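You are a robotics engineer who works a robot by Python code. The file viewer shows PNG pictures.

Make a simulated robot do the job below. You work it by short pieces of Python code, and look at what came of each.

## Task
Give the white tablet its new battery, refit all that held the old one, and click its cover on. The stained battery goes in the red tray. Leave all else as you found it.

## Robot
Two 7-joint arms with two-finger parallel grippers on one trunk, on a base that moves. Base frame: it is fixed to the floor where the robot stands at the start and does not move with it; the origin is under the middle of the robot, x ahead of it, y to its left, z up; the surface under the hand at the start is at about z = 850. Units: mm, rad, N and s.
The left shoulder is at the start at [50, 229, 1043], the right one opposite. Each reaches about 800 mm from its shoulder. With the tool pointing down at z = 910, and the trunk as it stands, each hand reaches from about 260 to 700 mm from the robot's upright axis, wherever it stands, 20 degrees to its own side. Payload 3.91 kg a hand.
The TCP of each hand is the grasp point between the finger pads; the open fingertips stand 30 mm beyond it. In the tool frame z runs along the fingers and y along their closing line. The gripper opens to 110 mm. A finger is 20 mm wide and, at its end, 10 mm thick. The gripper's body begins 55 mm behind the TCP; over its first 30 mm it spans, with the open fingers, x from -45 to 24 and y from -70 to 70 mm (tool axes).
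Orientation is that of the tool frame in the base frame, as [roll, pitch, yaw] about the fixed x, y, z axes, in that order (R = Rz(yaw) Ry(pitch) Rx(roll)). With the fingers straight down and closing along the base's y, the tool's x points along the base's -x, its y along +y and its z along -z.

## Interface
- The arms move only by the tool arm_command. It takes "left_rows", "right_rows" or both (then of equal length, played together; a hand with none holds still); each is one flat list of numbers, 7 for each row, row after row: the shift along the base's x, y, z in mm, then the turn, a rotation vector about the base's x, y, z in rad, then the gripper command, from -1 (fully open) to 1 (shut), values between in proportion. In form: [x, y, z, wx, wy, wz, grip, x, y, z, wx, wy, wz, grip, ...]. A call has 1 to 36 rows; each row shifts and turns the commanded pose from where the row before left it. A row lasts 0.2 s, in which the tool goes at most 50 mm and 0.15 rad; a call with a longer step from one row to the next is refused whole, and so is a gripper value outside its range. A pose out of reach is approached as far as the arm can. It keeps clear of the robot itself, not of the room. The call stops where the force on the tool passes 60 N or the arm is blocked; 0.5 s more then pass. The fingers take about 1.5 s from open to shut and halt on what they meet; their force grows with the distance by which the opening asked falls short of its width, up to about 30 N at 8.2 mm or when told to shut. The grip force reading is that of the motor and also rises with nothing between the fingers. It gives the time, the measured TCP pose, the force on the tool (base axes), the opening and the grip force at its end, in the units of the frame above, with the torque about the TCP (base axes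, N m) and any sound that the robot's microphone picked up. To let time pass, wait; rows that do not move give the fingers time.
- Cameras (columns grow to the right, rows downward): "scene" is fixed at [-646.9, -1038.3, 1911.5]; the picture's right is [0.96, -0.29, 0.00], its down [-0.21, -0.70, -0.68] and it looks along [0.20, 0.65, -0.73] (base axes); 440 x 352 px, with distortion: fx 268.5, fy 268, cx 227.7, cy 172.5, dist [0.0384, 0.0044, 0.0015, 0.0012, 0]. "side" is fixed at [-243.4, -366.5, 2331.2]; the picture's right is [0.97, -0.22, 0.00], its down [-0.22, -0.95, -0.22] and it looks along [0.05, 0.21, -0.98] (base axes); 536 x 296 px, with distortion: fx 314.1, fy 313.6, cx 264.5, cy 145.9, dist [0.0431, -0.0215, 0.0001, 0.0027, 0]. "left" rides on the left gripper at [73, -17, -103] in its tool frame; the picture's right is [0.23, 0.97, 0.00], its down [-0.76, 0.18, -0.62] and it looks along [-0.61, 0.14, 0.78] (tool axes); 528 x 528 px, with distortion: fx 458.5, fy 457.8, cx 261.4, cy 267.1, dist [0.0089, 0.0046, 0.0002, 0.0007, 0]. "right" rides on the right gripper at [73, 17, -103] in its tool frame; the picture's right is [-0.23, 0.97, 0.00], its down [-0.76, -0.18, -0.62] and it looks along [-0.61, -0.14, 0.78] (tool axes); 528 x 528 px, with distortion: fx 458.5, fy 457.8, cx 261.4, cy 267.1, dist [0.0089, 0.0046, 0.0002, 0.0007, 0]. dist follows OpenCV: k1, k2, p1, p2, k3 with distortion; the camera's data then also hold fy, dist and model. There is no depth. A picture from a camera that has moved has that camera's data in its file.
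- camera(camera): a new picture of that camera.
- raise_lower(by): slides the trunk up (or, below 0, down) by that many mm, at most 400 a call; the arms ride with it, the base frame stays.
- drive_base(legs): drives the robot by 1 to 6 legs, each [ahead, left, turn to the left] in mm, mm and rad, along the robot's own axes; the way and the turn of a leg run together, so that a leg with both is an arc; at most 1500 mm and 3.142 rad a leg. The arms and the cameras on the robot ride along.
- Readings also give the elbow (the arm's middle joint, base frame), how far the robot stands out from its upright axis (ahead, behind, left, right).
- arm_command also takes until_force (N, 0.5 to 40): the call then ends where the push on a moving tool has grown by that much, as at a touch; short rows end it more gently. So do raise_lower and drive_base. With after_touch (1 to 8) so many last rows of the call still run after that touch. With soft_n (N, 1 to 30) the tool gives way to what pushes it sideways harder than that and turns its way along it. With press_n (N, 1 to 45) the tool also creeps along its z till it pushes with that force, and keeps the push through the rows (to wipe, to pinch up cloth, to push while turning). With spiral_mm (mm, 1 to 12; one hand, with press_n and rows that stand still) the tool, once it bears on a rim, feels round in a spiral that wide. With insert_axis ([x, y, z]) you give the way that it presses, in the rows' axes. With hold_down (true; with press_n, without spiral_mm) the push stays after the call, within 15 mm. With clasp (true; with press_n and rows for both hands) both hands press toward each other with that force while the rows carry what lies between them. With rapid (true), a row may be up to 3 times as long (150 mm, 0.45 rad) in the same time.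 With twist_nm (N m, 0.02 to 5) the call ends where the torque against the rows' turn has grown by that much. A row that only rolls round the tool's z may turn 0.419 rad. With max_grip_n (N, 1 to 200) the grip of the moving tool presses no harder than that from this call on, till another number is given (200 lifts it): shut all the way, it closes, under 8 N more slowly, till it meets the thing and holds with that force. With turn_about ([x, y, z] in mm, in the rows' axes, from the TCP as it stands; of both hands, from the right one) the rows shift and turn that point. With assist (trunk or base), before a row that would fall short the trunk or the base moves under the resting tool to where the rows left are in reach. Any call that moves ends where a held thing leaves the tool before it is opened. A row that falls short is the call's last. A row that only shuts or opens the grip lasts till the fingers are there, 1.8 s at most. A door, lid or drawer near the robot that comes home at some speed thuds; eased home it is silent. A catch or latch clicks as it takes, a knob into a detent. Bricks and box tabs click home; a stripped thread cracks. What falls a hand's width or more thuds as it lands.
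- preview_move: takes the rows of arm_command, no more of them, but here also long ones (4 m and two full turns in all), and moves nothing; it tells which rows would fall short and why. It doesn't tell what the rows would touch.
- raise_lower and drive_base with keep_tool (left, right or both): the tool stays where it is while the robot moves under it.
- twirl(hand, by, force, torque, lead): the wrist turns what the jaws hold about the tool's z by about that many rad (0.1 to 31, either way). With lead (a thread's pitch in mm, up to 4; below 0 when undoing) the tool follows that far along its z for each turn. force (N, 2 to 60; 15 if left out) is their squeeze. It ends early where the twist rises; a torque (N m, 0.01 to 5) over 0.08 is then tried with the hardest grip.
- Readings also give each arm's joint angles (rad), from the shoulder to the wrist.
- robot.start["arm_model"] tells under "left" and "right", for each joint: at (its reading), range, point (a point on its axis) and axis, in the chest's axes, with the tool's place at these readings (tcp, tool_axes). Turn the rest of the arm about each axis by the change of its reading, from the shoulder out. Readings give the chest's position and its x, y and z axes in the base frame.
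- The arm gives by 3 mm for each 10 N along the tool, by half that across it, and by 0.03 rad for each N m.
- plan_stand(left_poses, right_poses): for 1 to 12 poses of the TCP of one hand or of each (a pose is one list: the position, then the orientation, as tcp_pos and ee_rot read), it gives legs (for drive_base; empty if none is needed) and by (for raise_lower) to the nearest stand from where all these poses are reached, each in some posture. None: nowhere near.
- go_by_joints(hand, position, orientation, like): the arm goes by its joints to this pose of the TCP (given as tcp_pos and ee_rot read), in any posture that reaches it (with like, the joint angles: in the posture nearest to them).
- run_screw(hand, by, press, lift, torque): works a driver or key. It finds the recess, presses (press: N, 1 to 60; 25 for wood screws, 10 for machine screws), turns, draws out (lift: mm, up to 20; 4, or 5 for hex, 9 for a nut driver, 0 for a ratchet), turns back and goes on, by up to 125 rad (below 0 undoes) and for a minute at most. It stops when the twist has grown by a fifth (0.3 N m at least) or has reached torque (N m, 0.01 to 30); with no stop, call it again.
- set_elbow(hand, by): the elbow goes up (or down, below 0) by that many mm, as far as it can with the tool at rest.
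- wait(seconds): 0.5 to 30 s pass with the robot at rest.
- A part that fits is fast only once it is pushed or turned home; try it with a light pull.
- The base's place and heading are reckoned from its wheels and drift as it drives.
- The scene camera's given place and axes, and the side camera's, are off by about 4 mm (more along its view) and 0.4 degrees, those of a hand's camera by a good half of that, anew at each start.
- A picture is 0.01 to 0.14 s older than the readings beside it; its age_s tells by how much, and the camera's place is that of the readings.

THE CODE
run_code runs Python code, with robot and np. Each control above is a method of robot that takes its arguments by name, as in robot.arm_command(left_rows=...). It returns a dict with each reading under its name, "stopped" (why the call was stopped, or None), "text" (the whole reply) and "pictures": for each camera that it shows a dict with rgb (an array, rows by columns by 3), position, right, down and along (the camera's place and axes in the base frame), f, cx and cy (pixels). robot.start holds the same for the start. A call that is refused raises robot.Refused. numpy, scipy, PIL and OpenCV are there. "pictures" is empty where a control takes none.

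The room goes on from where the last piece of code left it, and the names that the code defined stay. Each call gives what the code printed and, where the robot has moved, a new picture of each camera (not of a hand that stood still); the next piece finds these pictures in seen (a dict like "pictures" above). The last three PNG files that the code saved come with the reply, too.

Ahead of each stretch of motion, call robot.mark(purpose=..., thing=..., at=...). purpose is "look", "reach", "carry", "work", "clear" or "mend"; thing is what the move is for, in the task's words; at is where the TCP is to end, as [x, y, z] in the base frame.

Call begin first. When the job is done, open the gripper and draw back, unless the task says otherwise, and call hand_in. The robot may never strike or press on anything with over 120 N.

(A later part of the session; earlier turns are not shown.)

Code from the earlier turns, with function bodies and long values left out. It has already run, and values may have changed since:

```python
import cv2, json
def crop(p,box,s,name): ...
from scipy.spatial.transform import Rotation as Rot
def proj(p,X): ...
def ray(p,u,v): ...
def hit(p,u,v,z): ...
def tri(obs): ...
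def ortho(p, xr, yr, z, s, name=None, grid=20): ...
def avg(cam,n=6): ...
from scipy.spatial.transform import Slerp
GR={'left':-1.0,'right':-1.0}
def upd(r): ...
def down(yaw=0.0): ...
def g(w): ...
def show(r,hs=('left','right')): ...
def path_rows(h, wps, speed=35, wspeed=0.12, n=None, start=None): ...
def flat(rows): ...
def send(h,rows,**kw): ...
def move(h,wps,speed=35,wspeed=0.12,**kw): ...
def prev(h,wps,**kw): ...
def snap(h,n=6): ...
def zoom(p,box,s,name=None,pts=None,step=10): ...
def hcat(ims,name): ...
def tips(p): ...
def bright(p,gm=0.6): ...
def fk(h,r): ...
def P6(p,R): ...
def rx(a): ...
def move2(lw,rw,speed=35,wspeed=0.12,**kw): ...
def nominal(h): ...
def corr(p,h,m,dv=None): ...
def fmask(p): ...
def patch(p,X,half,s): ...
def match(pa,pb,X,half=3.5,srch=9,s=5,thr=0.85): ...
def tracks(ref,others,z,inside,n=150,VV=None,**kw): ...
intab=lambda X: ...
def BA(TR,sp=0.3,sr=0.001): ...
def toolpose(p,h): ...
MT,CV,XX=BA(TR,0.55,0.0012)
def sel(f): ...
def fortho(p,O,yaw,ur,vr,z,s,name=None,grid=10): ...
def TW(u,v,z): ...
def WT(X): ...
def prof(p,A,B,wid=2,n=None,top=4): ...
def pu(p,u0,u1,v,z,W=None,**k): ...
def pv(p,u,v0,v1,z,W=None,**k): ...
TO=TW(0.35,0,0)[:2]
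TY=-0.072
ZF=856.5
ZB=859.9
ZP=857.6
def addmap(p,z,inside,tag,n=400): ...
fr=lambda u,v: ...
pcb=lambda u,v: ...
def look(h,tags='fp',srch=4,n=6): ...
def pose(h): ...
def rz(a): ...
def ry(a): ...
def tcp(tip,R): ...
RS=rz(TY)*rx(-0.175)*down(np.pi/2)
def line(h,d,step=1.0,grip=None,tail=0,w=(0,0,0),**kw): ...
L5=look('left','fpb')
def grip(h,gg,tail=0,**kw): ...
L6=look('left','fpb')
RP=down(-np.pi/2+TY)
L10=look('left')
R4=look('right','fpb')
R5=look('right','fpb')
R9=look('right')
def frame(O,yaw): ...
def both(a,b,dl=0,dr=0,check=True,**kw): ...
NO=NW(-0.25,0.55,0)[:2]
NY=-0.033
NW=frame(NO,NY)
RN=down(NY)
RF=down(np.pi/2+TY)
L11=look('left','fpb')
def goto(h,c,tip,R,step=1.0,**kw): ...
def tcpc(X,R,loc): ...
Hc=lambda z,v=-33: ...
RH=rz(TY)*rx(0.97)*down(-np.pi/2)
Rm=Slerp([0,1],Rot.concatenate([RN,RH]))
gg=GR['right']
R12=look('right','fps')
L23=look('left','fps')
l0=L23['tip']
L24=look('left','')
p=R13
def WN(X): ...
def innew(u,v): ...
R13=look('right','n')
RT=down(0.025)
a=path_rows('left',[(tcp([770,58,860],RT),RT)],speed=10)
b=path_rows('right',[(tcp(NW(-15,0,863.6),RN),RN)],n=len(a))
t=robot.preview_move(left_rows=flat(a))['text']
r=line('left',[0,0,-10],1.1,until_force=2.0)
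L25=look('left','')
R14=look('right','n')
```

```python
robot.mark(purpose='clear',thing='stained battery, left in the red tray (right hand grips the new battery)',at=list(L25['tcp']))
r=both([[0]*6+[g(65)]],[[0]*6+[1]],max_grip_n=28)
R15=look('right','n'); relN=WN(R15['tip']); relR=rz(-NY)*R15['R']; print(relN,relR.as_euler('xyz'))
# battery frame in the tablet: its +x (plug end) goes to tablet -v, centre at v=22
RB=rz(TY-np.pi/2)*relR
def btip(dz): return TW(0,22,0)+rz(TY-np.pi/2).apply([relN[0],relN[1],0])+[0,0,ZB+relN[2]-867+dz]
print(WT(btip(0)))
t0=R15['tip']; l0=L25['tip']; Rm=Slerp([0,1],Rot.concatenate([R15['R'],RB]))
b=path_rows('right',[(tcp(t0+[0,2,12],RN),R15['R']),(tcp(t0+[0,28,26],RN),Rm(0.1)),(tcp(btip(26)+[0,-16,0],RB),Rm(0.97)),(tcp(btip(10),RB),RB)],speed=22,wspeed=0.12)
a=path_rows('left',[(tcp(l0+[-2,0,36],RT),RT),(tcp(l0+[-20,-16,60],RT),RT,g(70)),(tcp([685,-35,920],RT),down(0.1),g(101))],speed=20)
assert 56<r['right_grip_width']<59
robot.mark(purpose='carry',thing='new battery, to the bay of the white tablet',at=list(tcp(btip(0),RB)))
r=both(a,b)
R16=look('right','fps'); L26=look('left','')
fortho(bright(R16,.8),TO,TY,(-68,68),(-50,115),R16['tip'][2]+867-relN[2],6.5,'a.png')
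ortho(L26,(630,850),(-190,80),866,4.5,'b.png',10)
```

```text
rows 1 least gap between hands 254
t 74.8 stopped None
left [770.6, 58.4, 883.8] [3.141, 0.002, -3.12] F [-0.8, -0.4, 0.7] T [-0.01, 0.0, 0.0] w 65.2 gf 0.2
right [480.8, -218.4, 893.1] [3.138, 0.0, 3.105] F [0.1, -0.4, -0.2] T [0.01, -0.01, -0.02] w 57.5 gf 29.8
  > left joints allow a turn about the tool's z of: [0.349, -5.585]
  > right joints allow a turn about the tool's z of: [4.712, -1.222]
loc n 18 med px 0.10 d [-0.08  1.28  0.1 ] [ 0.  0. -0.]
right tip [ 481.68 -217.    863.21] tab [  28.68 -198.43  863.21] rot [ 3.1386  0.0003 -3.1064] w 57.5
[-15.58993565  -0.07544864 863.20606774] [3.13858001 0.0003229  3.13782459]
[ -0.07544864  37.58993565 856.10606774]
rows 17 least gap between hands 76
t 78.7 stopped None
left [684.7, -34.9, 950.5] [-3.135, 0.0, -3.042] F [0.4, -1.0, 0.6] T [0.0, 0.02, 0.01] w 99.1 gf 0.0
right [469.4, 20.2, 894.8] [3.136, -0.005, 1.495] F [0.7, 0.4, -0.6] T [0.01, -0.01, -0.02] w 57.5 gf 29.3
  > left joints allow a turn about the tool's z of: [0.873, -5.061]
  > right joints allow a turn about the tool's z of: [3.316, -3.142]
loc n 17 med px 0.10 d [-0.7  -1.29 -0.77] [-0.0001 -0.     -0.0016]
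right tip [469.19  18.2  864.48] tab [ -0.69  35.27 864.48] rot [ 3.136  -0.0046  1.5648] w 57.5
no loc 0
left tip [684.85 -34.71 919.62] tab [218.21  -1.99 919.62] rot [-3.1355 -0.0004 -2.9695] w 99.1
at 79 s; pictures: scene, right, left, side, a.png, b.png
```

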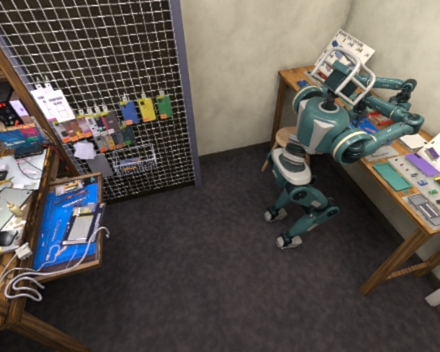

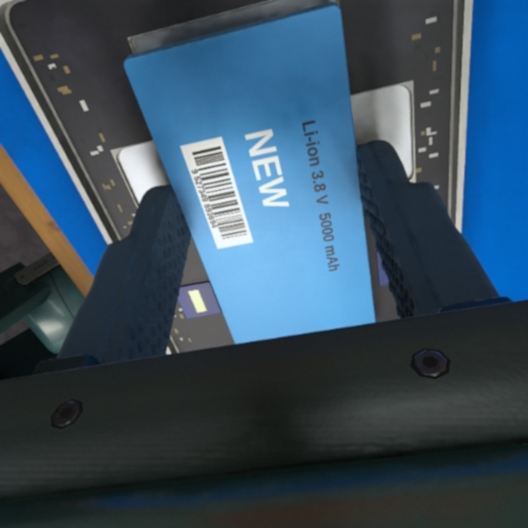

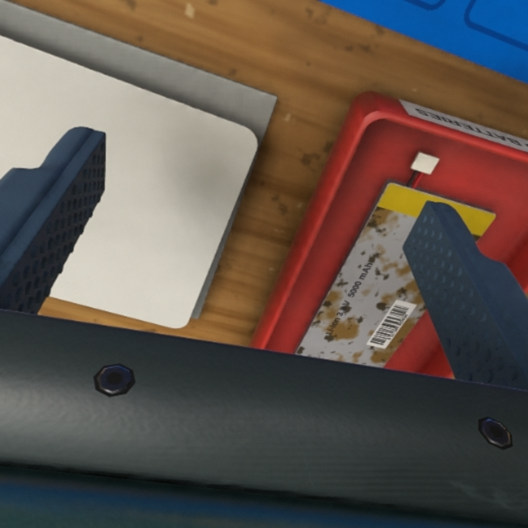

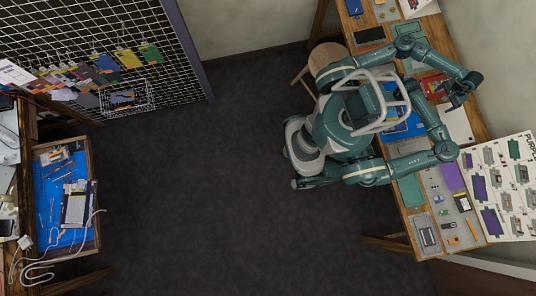

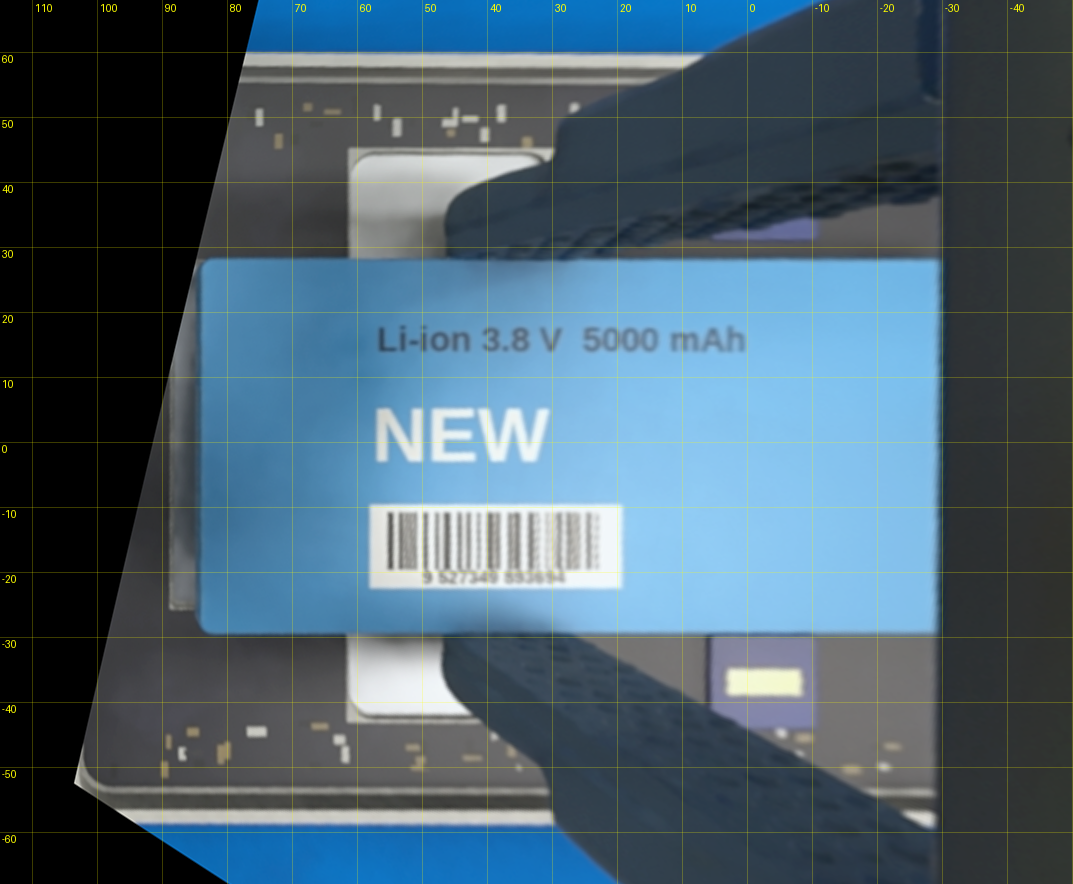

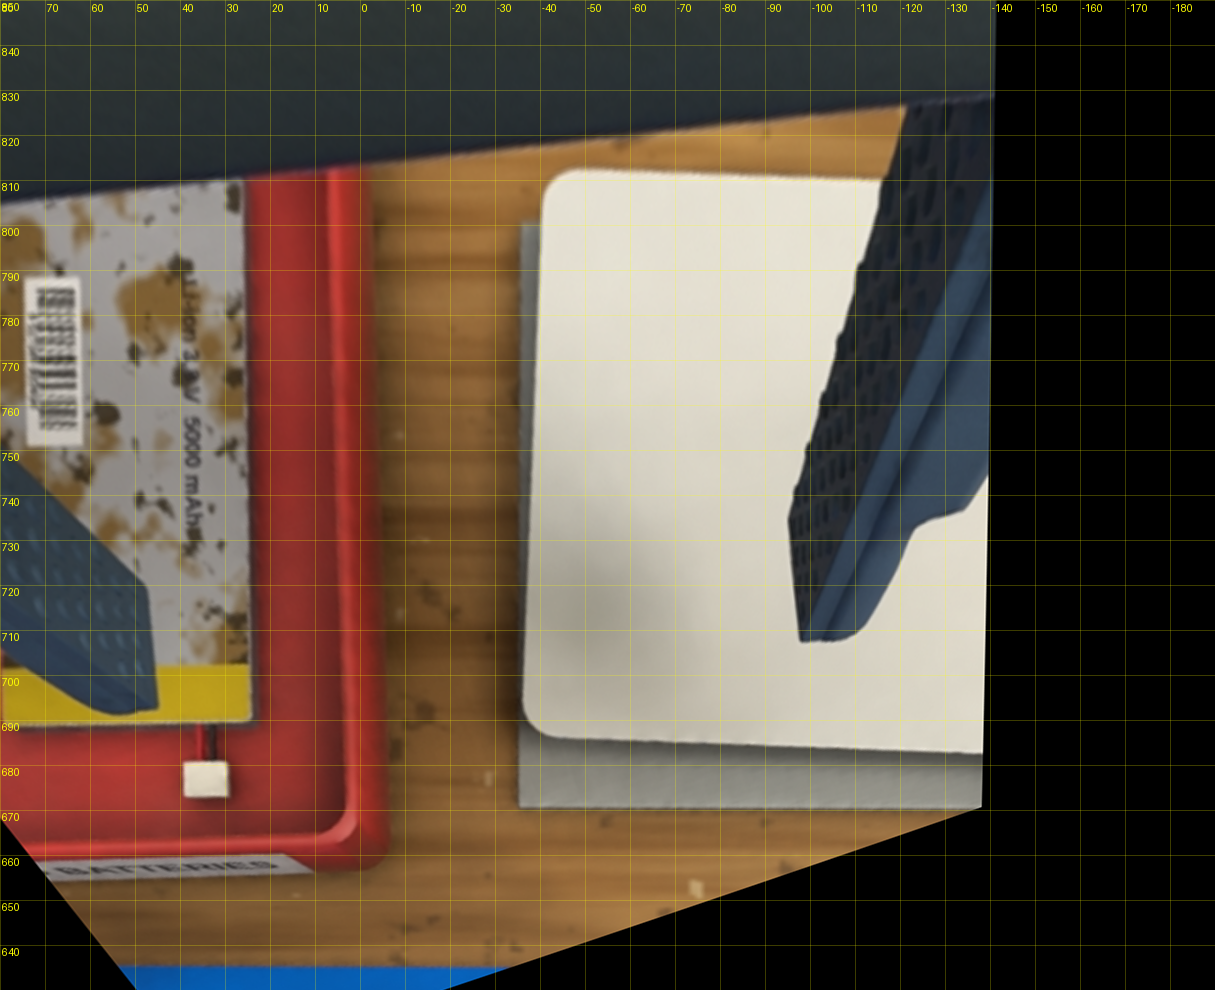

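```python
def batcheck(p):
    z=p['tip'][2]+867-relN[2]
    print('end',pv(p,-15,80,90,z,top=2),pv(p,10,80,90,z,top=2))
    for v in (75,-22): print(v,pu(p,-33,-25,v,z,top=2),pu(p,25,33,v,z,top=2))
batcheck(R16); print('bay end',pv(R16,-22,83,92,ZF),'side',pu(R16,-34,-24,85,ZF,wid=.6))
r=goto('right',R16,btip(3.5),RB,1.6,tail=1)
R17=look('right','fps'); batcheck(R17); print(WT(btip(0)),(rz(-TY)*RB).as_euler('xyz'))
```

```text
end [(84.14, -100), (89.04, -125)] [(84.09, -123), (88.94, -222)]
75 [(-32.44, -8), (-29.46, 179)] [(28.34, -167)]
-22 [(-29.3, 148)] [(28.14, -208), (30.11, 12)]
bay end [(83.2, 36), (84.26, 11), (86.49, -17), (87.35, -145)] side [(-29.45, 147), (-28.9, -32), (-28.39, 30), (-27.89, -16)]
t 80.1 stopped None
right [470.4, 21.6, 890.3] [3.137, 0.003, 1.496] F [-0.9, 0.1, -0.6] T [0.02, 0.02, 0.01] w 57.5 gf 30.0
  > right joints allow a turn about the tool's z of: [3.316, -3.142]
loc n 17 med px 0.10 d [-0.92 -1.21 -0.66] [-0.0001 -0.     -0.0018]
right tip [470.19  20.64 860.27] tab [  0.12  37.77 860.27] rot [3.1378 0.0036 1.5659] w 57.5
end [(86.77, -142), (88.74, -70)] [(86.82, -169), (88.18, 77)]
75 [(-28.59, 178)] [(29.05, -155)]
-22 [(-28.59, 154)] [(29.05, -201), (31.08, 12)]
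[ -0.07544864  37.58993565 856.10606774] [3.13858001 0.0003229  1.56702827]
at 80 s; pictures: scene, right, side
```

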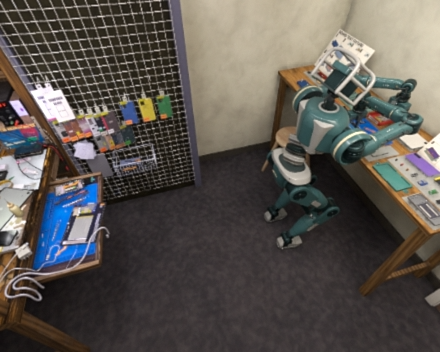

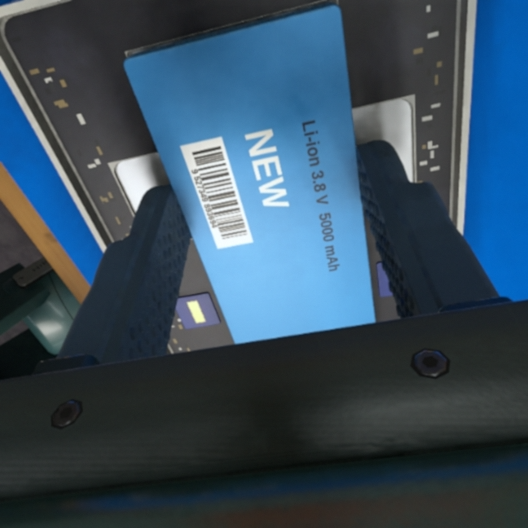

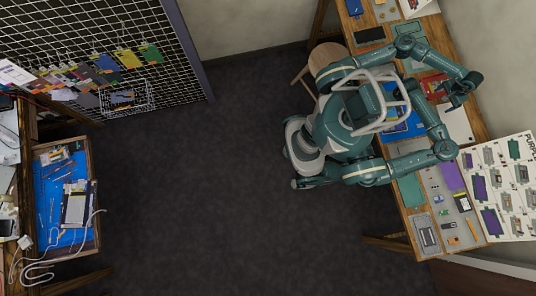

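```python
robot.mark(purpose='work',thing='new battery, pressed home in its bay',at=list(tcp(btip(0),RB)))
r=line('right',[-0.2,-0.3,-9],0.8,until_force=12)
R18=look('right','fps'); batcheck(R18)
fortho(bright(R18,.8),TO,TY,(-68,68),(-50,115),ZB,6.5,'a.png')
```

```text
t 82.7 stopped None
right [470.0, 20.8, 885.6] [3.137, 0.001, 1.496] F [2.5, -2.7, 10.0] T [-0.03, 0.1, 0.04] w 57.5 gf 30.0
  > right joints allow a turn about the tool's z of: [3.316, -3.142]
  > heard: snap
loc n 17 med px 0.08 d [-0.4  -0.54 -0.66] [-0.0001 -0.     -0.0013]
right tip [469.73  20.49 855.43] tab [ -0.32  37.59 855.43] rot [3.1374 0.0015 1.5665] w 57.5
end [(86.52, -116), (87.88, -99)] [(86.57, -170), (87.32, 111)]
75 [(-29.1, 168)] [(28.49, -84), (29.05, -123)]
-22 [(-28.95, 151)] [(28.59, -172)]
at 83 s; pictures: scene, right, side, a.png
```

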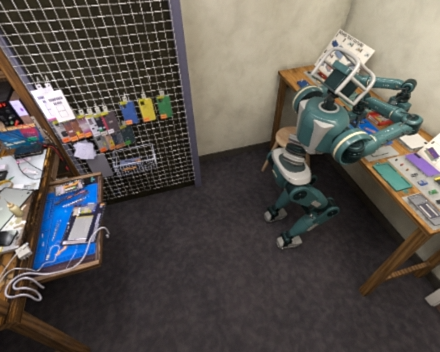

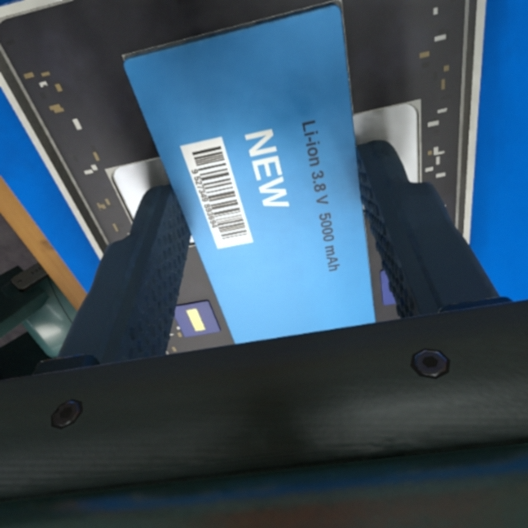

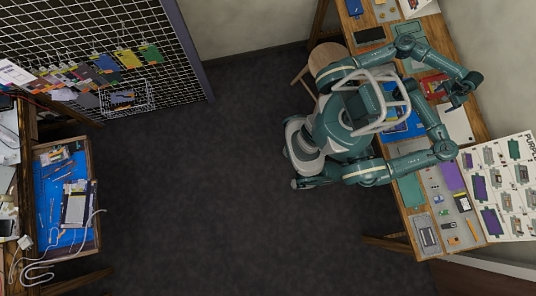

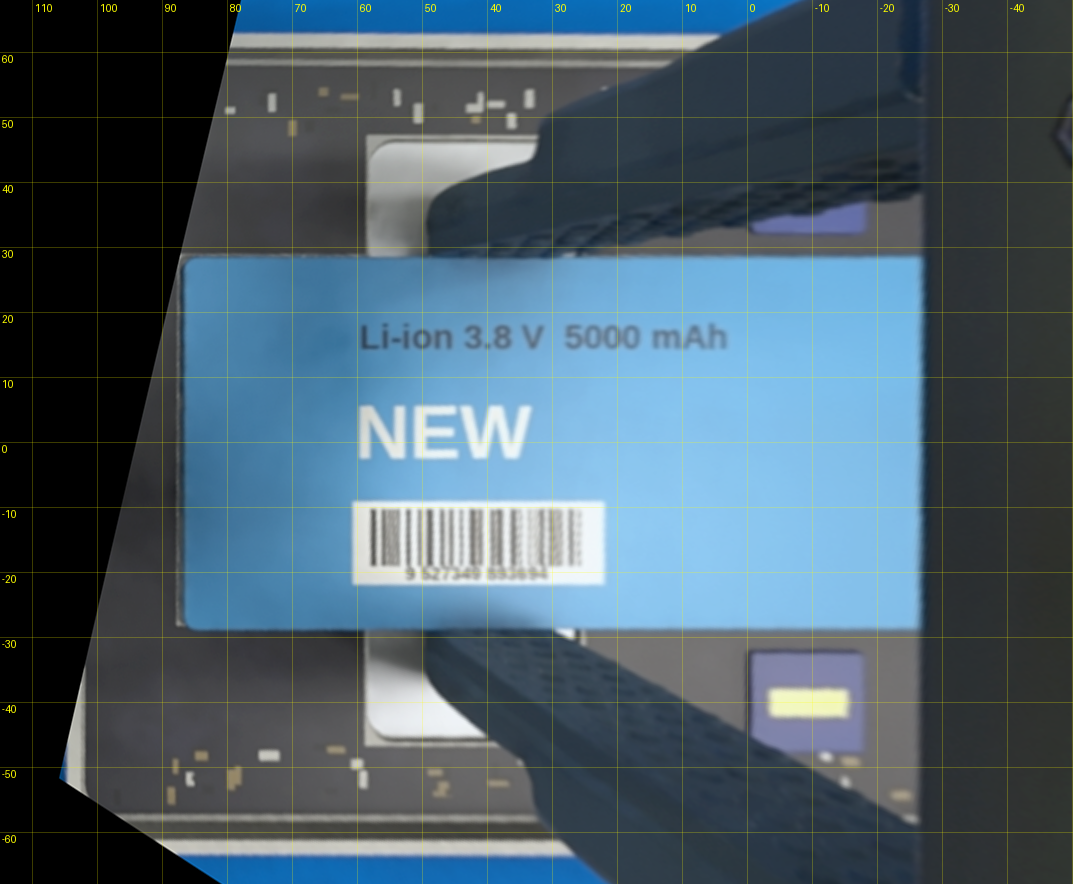

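```python
robot.mark(purpose='work',thing='new battery, checked with a light pull',at=list(tcp(btip(1),RB)))
r=line('right',[0,0,5.8],1.5,tail=3)
R19=look('right','fps')
```

```text
t 84.2 stopped None
right [470.1, 21.0, 886.6] [3.137, 0.0, 1.496] F [0.3, -0.1, -2.0] T [0.09, -0.02, 0.01] w 57.5 gf 30.0
  > right joints allow a turn about the tool's z of: [3.316, -3.142]
loc n 17 med px 0.13 d [-0.68 -0.82 -1.7 ] [-0.0002 -0.     -0.0017]
right tip [469.76  20.49 855.45] tab [ -0.3   37.59 855.45] rot [3.1386 0.001  1.5663] w 57.5
at 84 s; pictures: scene, side
```

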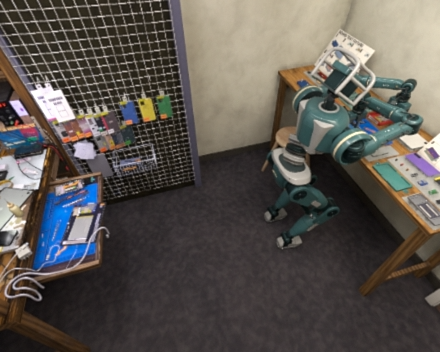

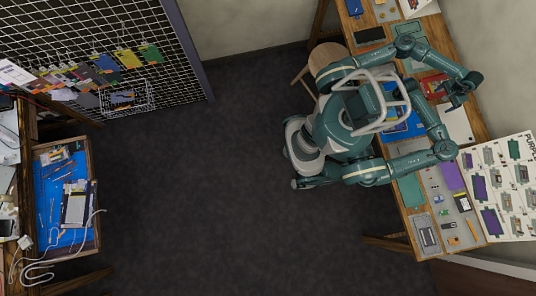

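```python
robot.mark(purpose='clear',thing='new battery, fitted',at=list(R18['tcp']))
r=send('right',[[0,0,-0.9,0,0,0,1]]*2+[[0]*6+[g(65)]]); show(r,('right',))
p0,Rc=pose('right')
robot.mark(purpose='reach',thing='plug plate on the mat (left hand goes to the speaker)',at=list(R9['tcp']))
b=path_rows('right',[(p0+[0,0,13],Rc),(p0+[2,-16,24],RP,g(60)),(tcp(TW(35,-52,880),RP),RP,g(38))],speed=18)
a=path_rows('left',[(tcp([640,45,905],RS),Slerp([0,1],Rot.concatenate([L26['R'],RS]))(0.6),g(66)),(tcp(L10['tip']+[0,7,32],RS),RS,g(51))],speed=18,wspeed=0.13)
r=both(a,b,dl=2)
R20=look('right','fps'); L27=look('left','fps')
hcat([fortho(bright(R20,.8),TO,TY,(-40,50),(-70,-10),ZB,9),fortho(bright(L11,.8),TO,TY,(-40,50),(-70,-10),ZB,9)],'a.png')
print(pv(R20,0,-46,-24,ZB,top=3),pv(R20,21,-63,-48,860.3,wid=.7,top=2),pu(R20,9,26,-55,860.3,top=2))
print(pv(L11,0,-46,-24,ZB,top=3),pv(L11,21,-63,-48,860.3,wid=.7,top=2),pu(L11,9,26,-55,860.3,top=2))
```

```text
t 85.1 stopped None
right [471.0, 21.9, 885.1] [3.141, 0.01, 1.495] F [0.2, -0.2, 0.1] T [0.0, 0.03, -0.02] w 65.0 gf 0.1
  > right joints allow a turn about the tool's z of: [3.316, -3.142]
rows 15 least gap between hands 68
t 88.6 stopped None
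left [587.9, 74.1, 915.5] [3.138, -0.178, -1.643] F [-1.1, -0.8, -0.4] T [0.0, -0.03, 0.0] w 51.7 gf 0.0
right [497.5, -71.2, 910.3] [-3.14, 0.0, 1.505] F [0.7, 0.1, 0.0] T [-0.02, -0.03, -0.01] w 37.1 gf 0.0
  > left joints allow a turn about the tool's z of: [2.443, -3.491]
  > right joints allow a turn about the tool's z of: [3.84, -3.142]
loc n 35 med px 0.28 d [-0.08 -0.8  -0.48] [0.0002 0.0001 0.0005]
right tip [498.34 -71.56 879.58] tab [ 34.83 -52.17 879.58] rot [-3.1395 -0.0012  1.5771] w 37.1
loc n 11 med px 0.37 d [-0.55 -0.02 -0.63] [ 0.0001 -0.0001  0.003 ]
left tip [586.47  68.86 884.45] tab [112.63  94.23 884.45] rot [ 3.1385 -0.1772 -1.5662] w 51.7
[(-44.85, -176), (-42.24, 221), (-29.26, -159)] [(-58.99, 155), (-51.11, -272)] [(10.55, 198), (23.04, -231)]
[(-44.2, 175), (-42.74, 228), (-42.19, -137)] [(-62.75, 422), (-51.76, -422)] [(12.61, 448), (22.59, -390)]
at 89 s; pictures: scene, right, left, side, a.png
```

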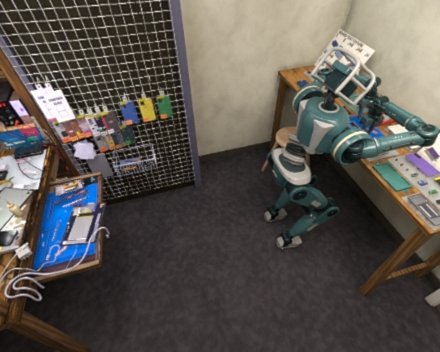

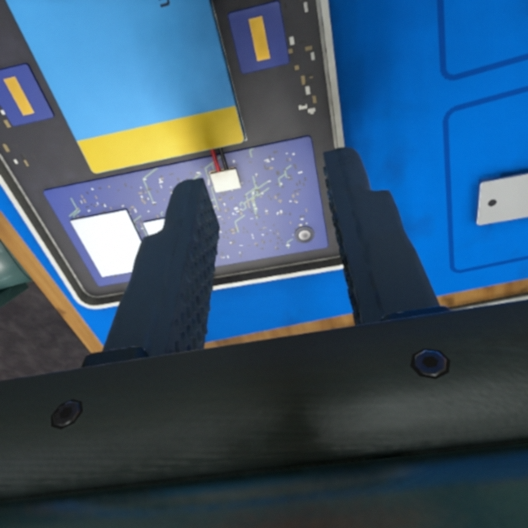

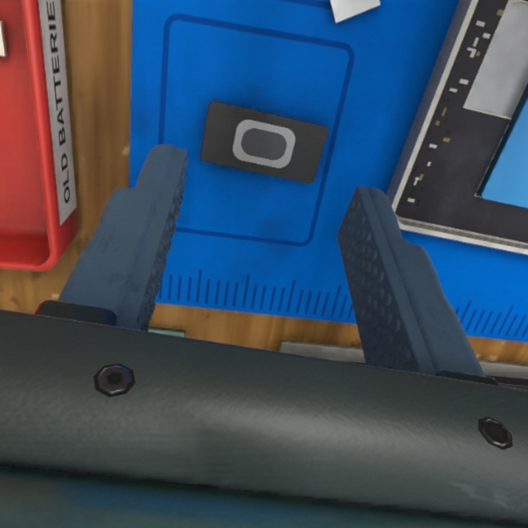

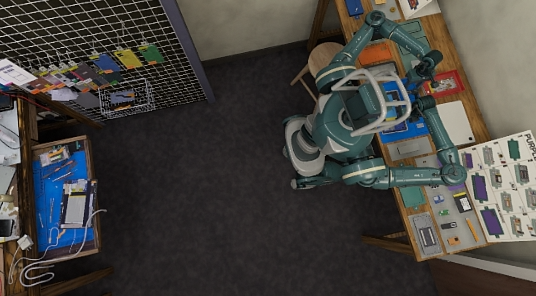

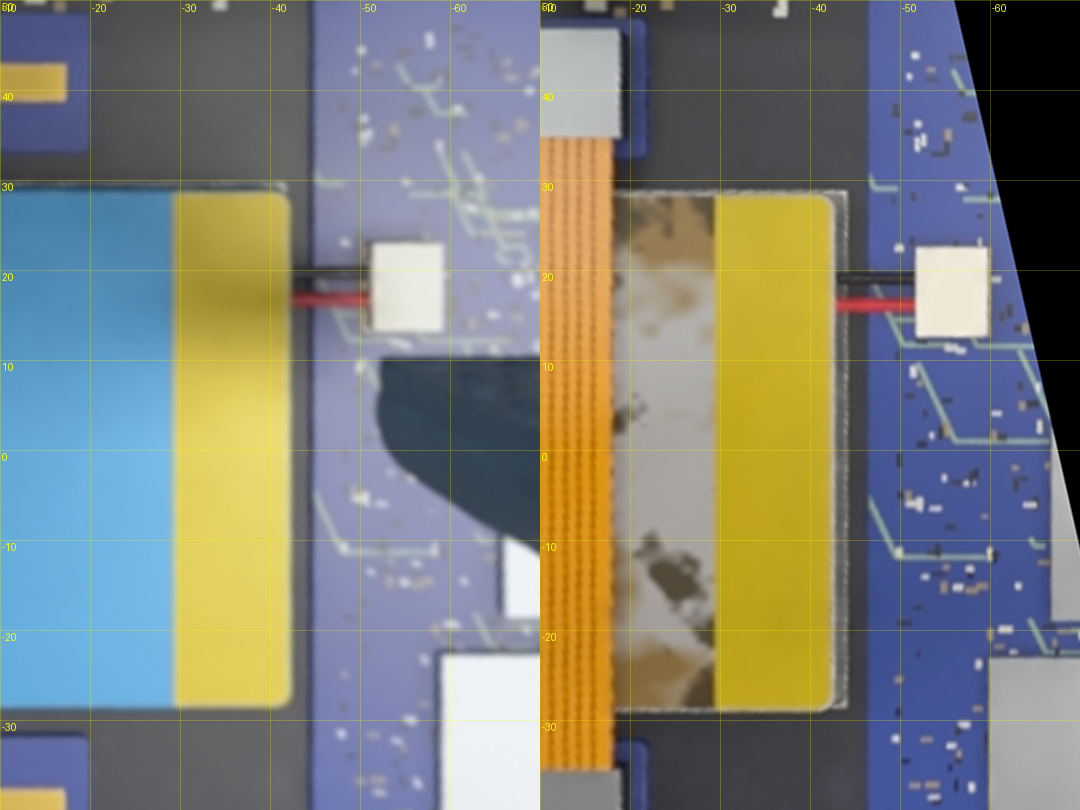

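```python
def blob(p,X,rad,dark=True,it=3):
    X=np.array(X,float)
    for i in range(it):
        t,_=patch(p,X,rad,8); a=np.arange(-int(rad*8),int(rad*8)+1)/8; A,B=np.meshgrid(a,a,indexing='ij'); m=A*A+B*B<rad*rad
        lo,hi=np.percentile(t[m],[4,96]); w=np.clip(((hi-t) if dark else (t-lo))/(hi-lo)*2.5-0.75,0,1)*m
        X[:2]+=[(A*w).sum()/w.sum(),(B*w).sum()/w.sum()]
    return X
H0=[blob(R4,TW(u,-56.3,861.4),3.5) for u in(9.7,31.7)]; print('seat holes',[np.round(WT(h),2) for h in H0])
def intool(c,X): return c['R'].inv().apply(np.array(X)-c['tcp'])
def fromtool(c,x): return c['tcp']+c['R'].apply(x)
Ht=[intool(R5,h) for h in H0]; print(np.round(Ht,2))
r=move('right',[(R9['tcp']+[-12,3,22],RP),(R9['tcp']+[0,0,8],RP)],speed=18)
R21=look('right','')
zt=fromtool(R9,Ht[0])[2]
H=[blob(R21,[*fromtool(R21,h)[:2],zt],3.8,it=5) for h in Ht]; print(np.round([intool(R21,h) for h in H],2))
zoom(bright(R21),(170,110,380,260),4,'a.png',H)
```

```text
seat holes [array([  9.97, -56.48, 861.4 ]), array([ 31.76, -56.49, 861.4 ])]
[[ -0.7  -10.73  27.08]
 [ -0.76  11.06  27.06]]
t 90.6 stopped None
right [588.5, -111.3, 893.5] [3.138, -0.001, 1.498] F [0.7, 0.6, -0.7] T [0.0, -0.03, 0.02] w 37.1 gf 0.1
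  > right joints allow a turn about the tool's z of: [3.665, -2.793]
no loc 0
right tip [ 587.33 -110.9   863.38] tab [126.43 -85.   863.38] rot [ 3.1384 -0.0011  1.5696] w 37.1
[[-2.88 -9.56 37.05]
 [-2.89 12.32 37.12]]
at 91 s; pictures: scene, right, side, a.png
```

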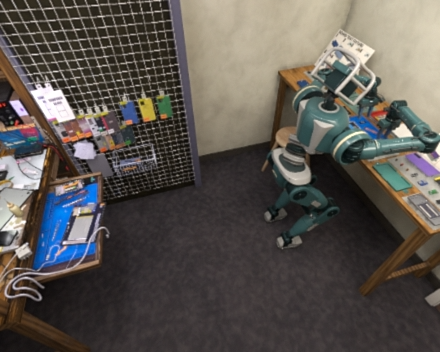

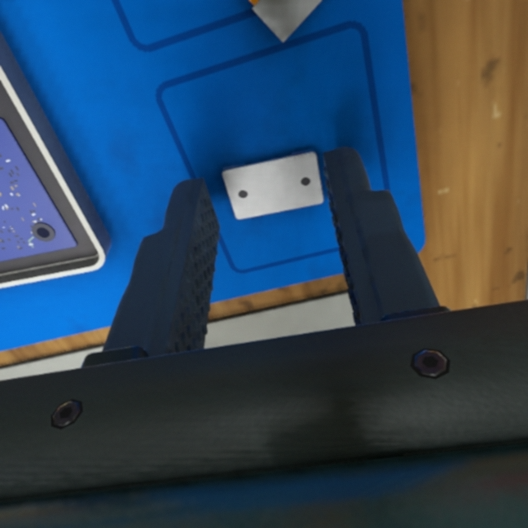

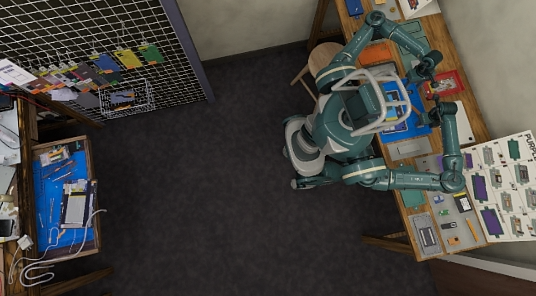

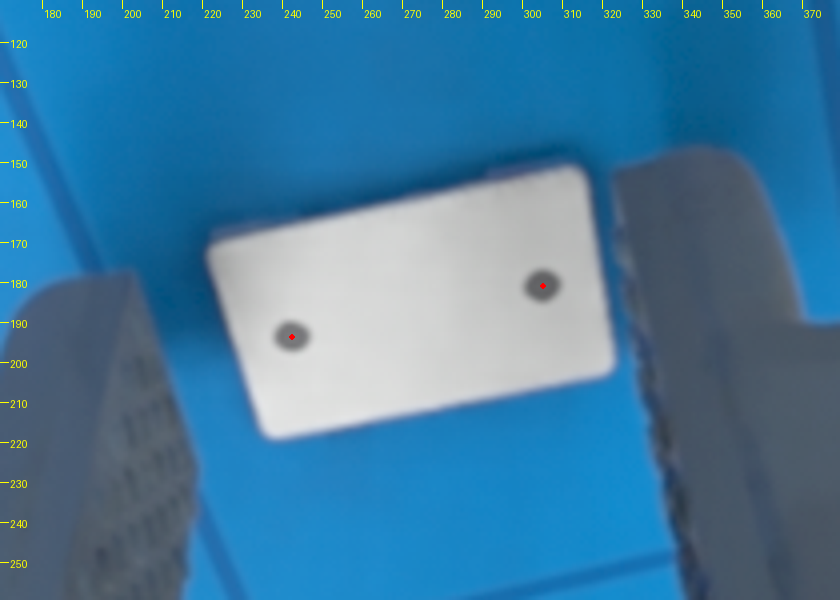

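```python
r=line('right',R21['R'].apply([-1.6,1.1,8.9]),1.5,until_force=2.0)
R22=look('right','')
def holes(c,zt=27.07):
    z=fromtool(c,[0,0,zt])[2]
    H=[blob(c,[*fromtool(c,h)[:2],z],3.6,it=5) for h in Ht]
    s=np.linalg.norm(H0[1]-H0[0])/np.linalg.norm(H[1]-H[0]); H=[c['position']+(h-c['position'])*s for h in H]
    print('holes in tool',np.round([intool(c,h) for h in H],2).tolist(),'tab',np.round([WT(h) for h in H],2).tolist()); return H
holes(R5);holes(R9);H=holes(R22)
```

```text
t 92.4 stopped None
right [587.3, -113.3, 882.5] [3.138, 0.0, 1.498] F [0.2, 0.5, 0.3] T [0.0, 0.02, -0.01] w 37.1 gf 0.0
  > right joints allow a turn about the tool's z of: [3.665, -2.793]
no loc 0
right tip [ 587.6  -113.59  853.16] tab [126.89 -87.67 853.16] rot [3.1385 0.0005 1.5688] w 37.1
holes in tool [[11.08, -10.11, 7.5], [10.35, 11.67, 7.48]] tab [[10.58, -44.66, 880.96], [32.37, -45.34, 880.96]]
holes in tool [[0.65, -10.63, 24.81], [0.49, 11.16, 24.75]] tab [[116.12, -85.59, 858.57], [137.91, -85.77, 858.57]]
holes in tool [[5.27, -9.75, 18.55], [4.69, 12.03, 18.62]] tab [[117.11, -82.37, 864.58], [138.9, -82.99, 864.58]]
at 92 s; pictures: scene, right, side
```

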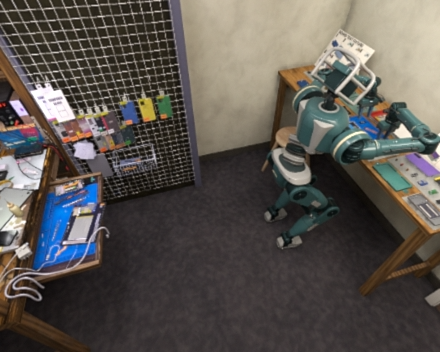

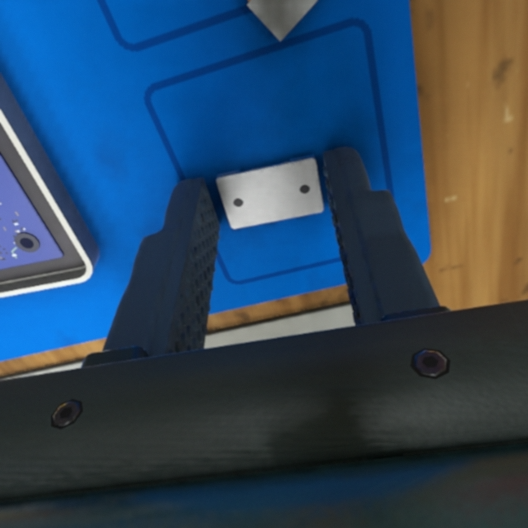

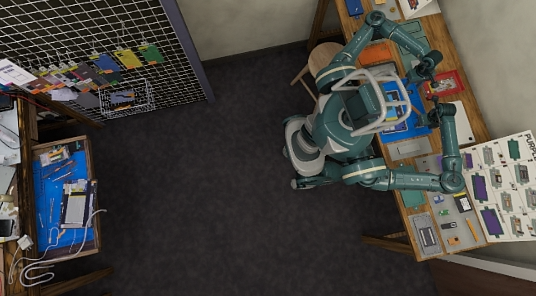

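```python
from scipy.ndimage import gaussian_filter1d
def circ(p,X,r0=0.7,r1=2.8,it=3):
    X=np.array(X,float); I=np.log(p['rgb'].astype(np.float32).mean(2)+20)
    for i in range(it):
        th=np.linspace(0,2*np.pi,36,endpoint=False); rr=np.arange(r0,r1,0.02); E=np.stack([np.cos(th),np.sin(th),0*th],1)
        uv=proj(p,X+rr[None,:,None]*E[:,None,:]).astype(np.float32)
        G=gaussian_filter1d(cv2.remap(I,uv[...,0],uv[...,1],cv2.INTER_CUBIC),8,axis=1,order=1); re=rr[G.argmax(1)]
        s=np.linalg.lstsq(np.c_[E[:,:2],np.ones(36)],re,rcond=None)[0]; X[:2]+=s[:2]
    return X
H0=[circ(R4,h) for h in H0]; print(np.round([WT(h) for h in H0],2)); Ht=[intool(R5,h) for h in H0]
def holes(c,zt=27.07):
    z=fromtool(c,[0,0,zt])[2]
    H=[circ(c,blob(c,[*fromtool(c,h)[:2],z],2.8,it=3)) for h in Ht]
    print('span %.2f'%np.linalg.norm(H[1]-H[0]),'holes in tool',np.round([intool(c,h) for h in H],2).tolist(),'tab',np.round([WT(h) for h in H],2).tolist()); return H
holes(R5);holes(R9);H=holes(R22)
```

```text
[[  9.99 -56.5  861.4 ]
 [ 31.73 -56.51 861.4 ]]
span 21.77 holes in tool [[-0.78, -10.74, 27.08], [-0.79, 11.03, 27.06]] tab [[9.96, -56.56, 861.4], [31.73, -56.52, 861.4]]
span 21.79 holes in tool [[-0.83, -10.74, 27.1], [-0.82, 11.05, 27.04]] tab [[115.99, -87.08, 856.28], [137.79, -87.08, 856.28]]
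span 21.83 holes in tool [[-0.14, -10.05, 27.04], [-0.09, 11.78, 27.11]] tab [[116.83, -87.78, 856.09], [138.66, -87.78, 856.09]]
at 92 s; pictures: none, as the robot has not moved
```

```python
r=send('right',[[0.5,0,0.5,0,0,0,GR['right']],[0]*6+[1]],max_grip_n=18); show(r,('right',))
R23=look('right',''); H=holes(R23); hm=np.mean([intool(R23,h) for h in H],0)
assert 29.5<r['right_grip_width']<33
PT=np.mean(H0,0)-RP.apply(hm)
robot.mark(purpose='carry',thing='plug plate, back over the new battery plug',at=list(PT))
p0=R23['tcp']
b=path_rows('right',[(p0+[-2,0,12],RP),(p0+[-20,8,23],RP),(PT+[12,-4,17],RP),(PT+[0,0,7],RP)],speed=16)
a=path_rows('left',[(L10['tcp']+[0,0,10],RS)],speed=8)
r=both(a,b,dl=6)
R24=look('right','fps'); H=holes(R24); L28=look('left','fps')
def ring(c,z,C0):
    C=np.array([C0[0],C0[1]],float)
    for i in range(2):
        W=frame(C,TY)
        a=pu(c,-14.5,14.5,0,z,W=W,wid=1); b=pv(c,0,-10.3,10.3,z,W=W,wid=1)
        C=W(np.mean([x[0] for x in a]),np.mean([x[0] for x in b]),z)[:2]
    X=np.array([C[0],C[1],z]); print('ring',a,b,'tool',np.round(intool(c,X),2),'tab',np.round(WT(X),2)); return X
S0_=ring(L5,861.4,TW(0,88.15,0)); St=intool(L6,S0_); Sm=ring(L10,fromtool(L10,St)[2],fromtool(L10,St)); Sn=ring(L28,Sm[2],Sm)
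```

```text
t 93.3 stopped None
right [587.6, -113.3, 883.1] [3.138, 0.0, 1.498] F [0.3, 0.3, 0.2] T [-0.01, 0.01, -0.01] w 30.8 gf 16.4
  > right joints allow a turn about the tool's z of: [3.665, -2.793]
no loc 0
right tip [ 587.7  -112.78  853.46] tab [126.92 -86.85 853.46] rot [ 3.139  -0.0003  1.5688] w 30.8
span 23.90 holes in tool [[0.23, -12.86, 27.04], [-0.69, 11.02, 27.1]] tab [[114.06, -86.59, 856.39], [137.94, -87.57, 856.39]]
rows 11 least gap between hands 57
t 95.8 stopped None
left [588.5, 67.5, 891.7] [3.138, -0.176, -1.643] F [0.9, -0.7, -0.3] T [0.02, -0.01, 0.02] w 51.7 gf 0.1
right [484.6, -76.7, 895.1] [-3.136, -0.004, 1.499] F [-0.4, 0.8, 0.1] T [-0.01, 0.04, 0.02] w 30.8 gf 17.0
  > left joints allow a turn about the tool's z of: [2.443, -3.491]
  > right joints allow a turn about the tool's z of: [3.84, -3.142]
loc n 35 med px 0.31 d [-0.43 -0.66  0.01] [ 0.0001 -0.     -0.0012]
right tip [484.76 -76.94 865.52] tab [ 21.68 -58.51 865.52] rot [-3.1367 -0.0044  1.5687] w 30.8
span 21.94 holes in tool [[-0.84, -10.91, 27.12], [-0.64, 11.02, 27.01]] tab [[10.78, -59.33, 868.45], [32.71, -59.18, 868.45]]
loc n 9 med px 0.39 d [-0.84 -0.04 -0.19] [ 0.0001 -0.      0.0023]
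left tip [587.04  62.3  861.25] tab [113.67  87.73 861.25] rot [ 3.1379 -0.175  -1.5673] w 51.7
ring [(-10.84, 248), (-8.18, -201), (8.18, 200), (10.84, -242)] [(-7.44, 286), (-4.94, -224), (4.89, 190), (7.44, -235)] tool [ 3.13  0.06 26.92] tab [ -0.07  88.13 861.4 ]
ring [(-10.84, 216), (-8.19, -184), (8.14, 173), (10.79, -220)] [(-7.44, 262), (-4.92, -200), (4.92, 167), (7.49, -204)] tool [ 3.12 -0.07 26.96] tab [114.76  85.25 857.27]
ring [(-10.79, 205), (-8.14, -175), (8.14, 177), (10.79, -234)] [(-7.39, 242), (-4.92, -198), (4.92, 155), (7.44, -223)] tool [ 2.24 -0.8  34.44] tab [114.47  84.75 857.27]
at 96 s; pictures: scene, right, left, side
```

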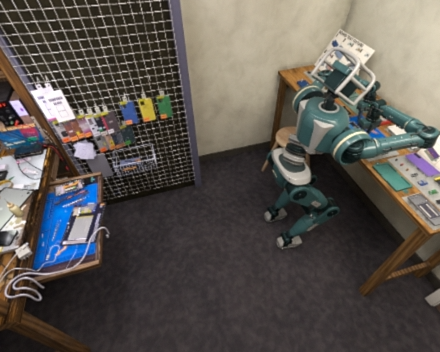

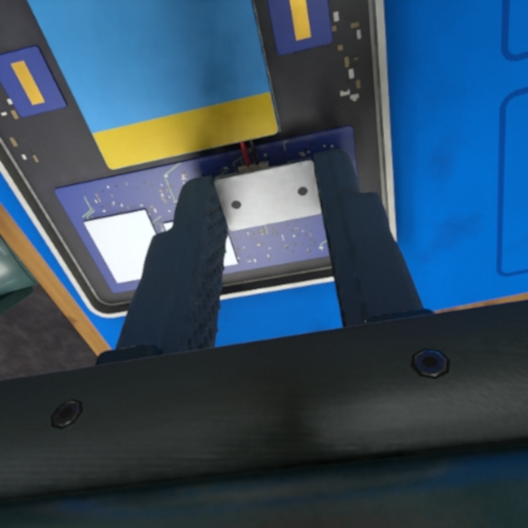

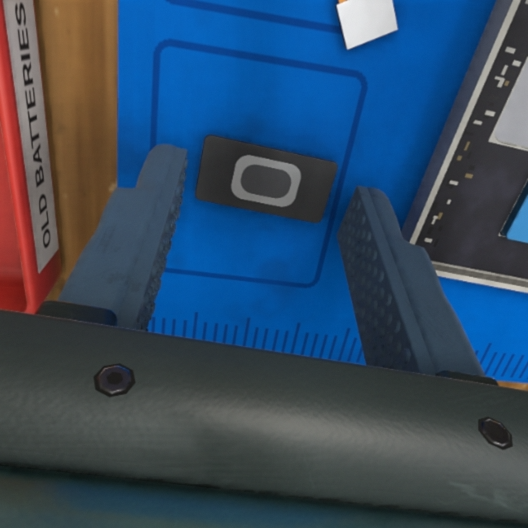

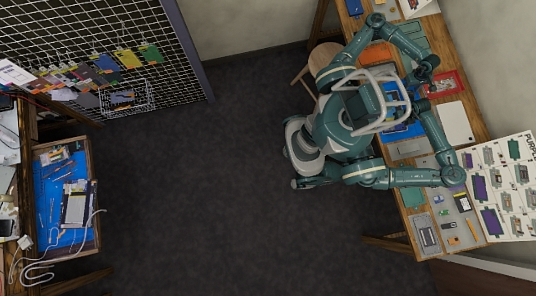

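```python
print(addmap(R4,ZF,lambda u,v:50<abs(u)<56 and -42<v<0,'q'),addmap(R4,ZP,lambda u,v:pcb(u,v) or(-47<u<-12 and -56<v<-48),'q'))
R24=look('right','q')
r=goto('right',R24,R5['tip']+[0.1,-0.3,3.2],RP,1.5,tail=1)
R25=look('right','q'); H=holes(R25)
```

```text
12 15
loc n 14 med px 0.17 d [-0.4  -0.83 -0.3 ] [-0.0001 -0.0001 -0.0006]
right tip [484.8  -77.11 865.22] tab [ 21.73 -58.68 865.22] rot [-3.1368 -0.0042  1.5694] w 30.8
t 96.9 stopped None
right [483.6, -72.6, 892.5] [3.136, -0.003, 1.497] F [0.3, 0.5, -0.1] T [-0.03, -0.01, 0.0] w 30.8 gf 16.1
  > right joints allow a turn about the tool's z of: [3.665, -3.142]
loc n 19 med px 0.12 d [-0.54 -0.96 -0.33] [-0.0001 -0.0001  0.0013]
right tip [484.4  -73.58 861.73] tab [ 21.08 -55.18 861.73] rot [ 3.1366 -0.0021  1.5707] w 30.8
span 21.91 holes in tool [[-0.78, -10.89, 27.01], [-0.7, 11.02, 27.12]] tab [[10.17, -55.96, 864.66], [32.08, -55.89, 864.66]]
at 97 s; pictures: scene, right, side
```

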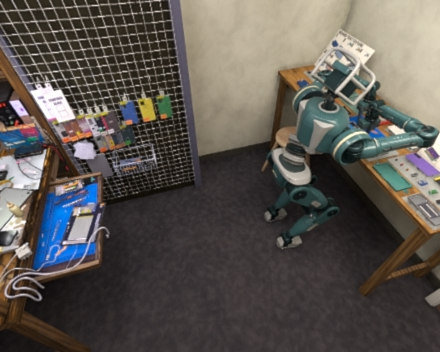

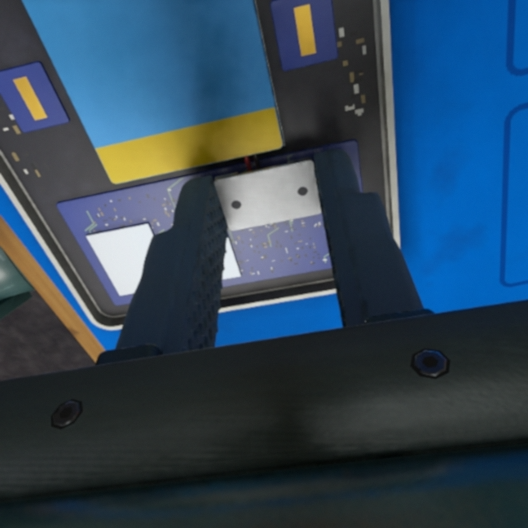

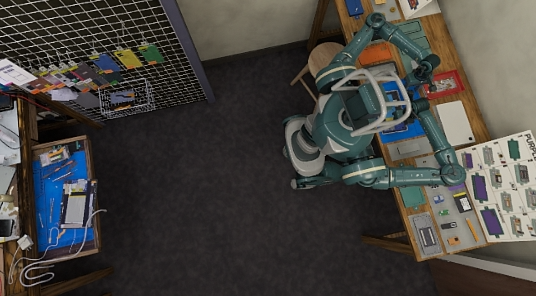

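```python
robot.mark(purpose='work',thing='plug plate, pressed home',at=list(R5['tcp']))
r=line('right',[-0.3,-0.6,-6.2],0.7,until_force=10,w=(RP*R25['R'].inv()).as_rotvec()*0.7)
R26=look('right','q'); H=holes(R26)
hcat([zoom(bright(R5),(170,110,380,260),3),zoom(bright(R26),(170,110,380,260),3)],'a.png')
```

```text
t 98.9 stopped None
right [483.6, -74.6, 888.5] [3.138, -0.004, 1.497] F [1.6, 1.3, 5.0] T [0.03, 0.03, -0.03] w 30.7 gf 16.5
  > right joints allow a turn about the tool's z of: [3.665, -3.142]
loc n 19 med px 0.11 d [ 0.07 -0.64 -0.41] [-0.0001 -0.0001  0.0004]
right tip [484.08 -74.75 858.51] tab [ 20.84 -56.38 858.51] rot [ 3.1382 -0.0039  1.5696] w 30.7
span 21.91 holes in tool [[-0.78, -10.9, 27.03], [-0.69, 11.02, 27.1]] tab [[9.93, -57.16, 861.44], [31.85, -57.09, 861.44]]
at 99 s; pictures: scene, right, side, a.png
```

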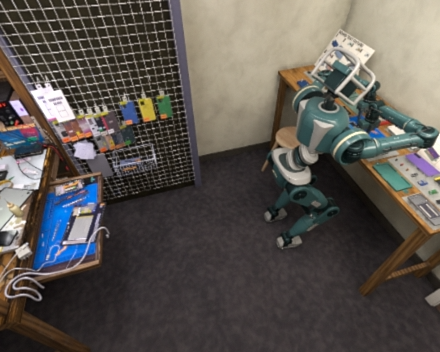

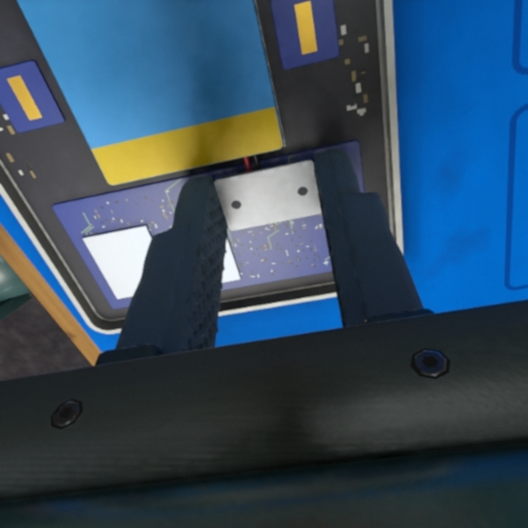

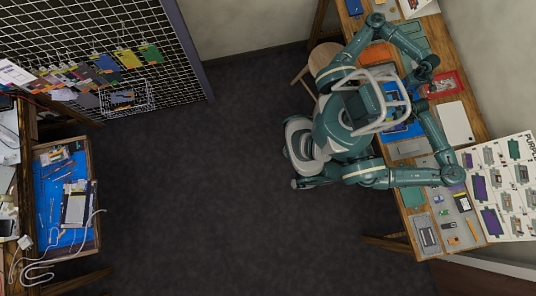

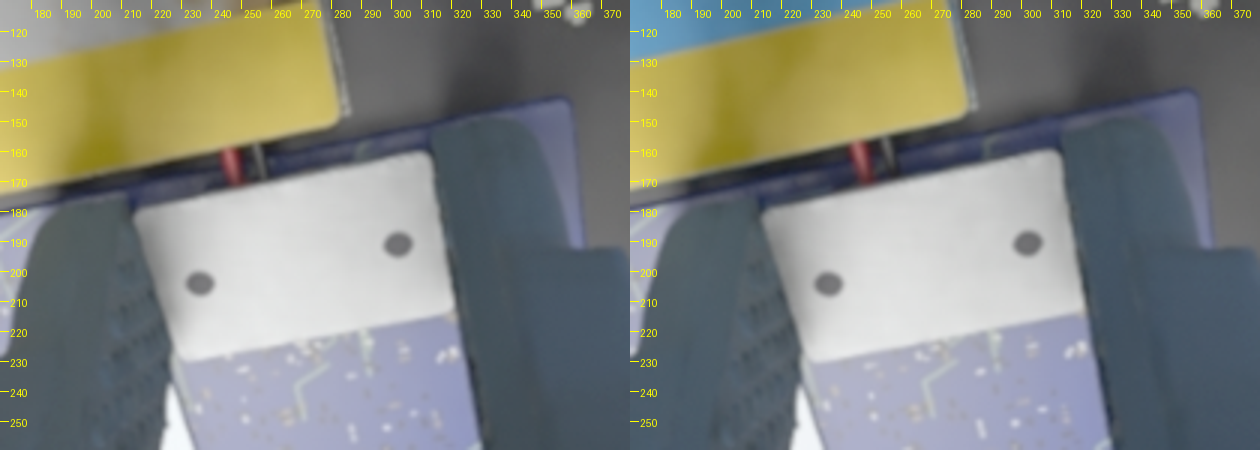

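```python
r=line('right',[0.1,1.0,-3.2],0.7,until_force=10)
R27=look('right','q'); H=holes(R27)
```

```text
t 100.7 stopped stopped in row 5 (right hand): the force on the tool changed by as much as was asked; the commanded pose now lies on the row's line, as far along as the tool got
right [483.8, -74.1, 888.7] [-3.139, 0.002, 1.498] F [0.5, 0.1, 0.8] T [-0.01, 0.01, -0.02] w 30.8 gf 15.9
  > right joints allow a turn about the tool's z of: [3.84, -3.142]
  > stopped in row 5 (right hand): the force on the tool changed by as much as was asked; the commanded pose now lies on the row's line, as far along as the tool got
loc n 19 med px 0.11 d [-0.07 -0.73 -0.61] [-0.0001 -0.0001  0.0018]
right tip [484.05 -74.48 858.69] tab [ 20.79 -56.11 858.69] rot [-3.139   0.0022  1.5722] w 30.8
span 21.93 holes in tool [[-0.8, -10.9, 27.1], [-0.65, 11.02, 27.04]] tab [[9.89, -56.92, 861.62], [31.82, -56.73, 861.62]]
at 101 s; pictures: scene, side
```

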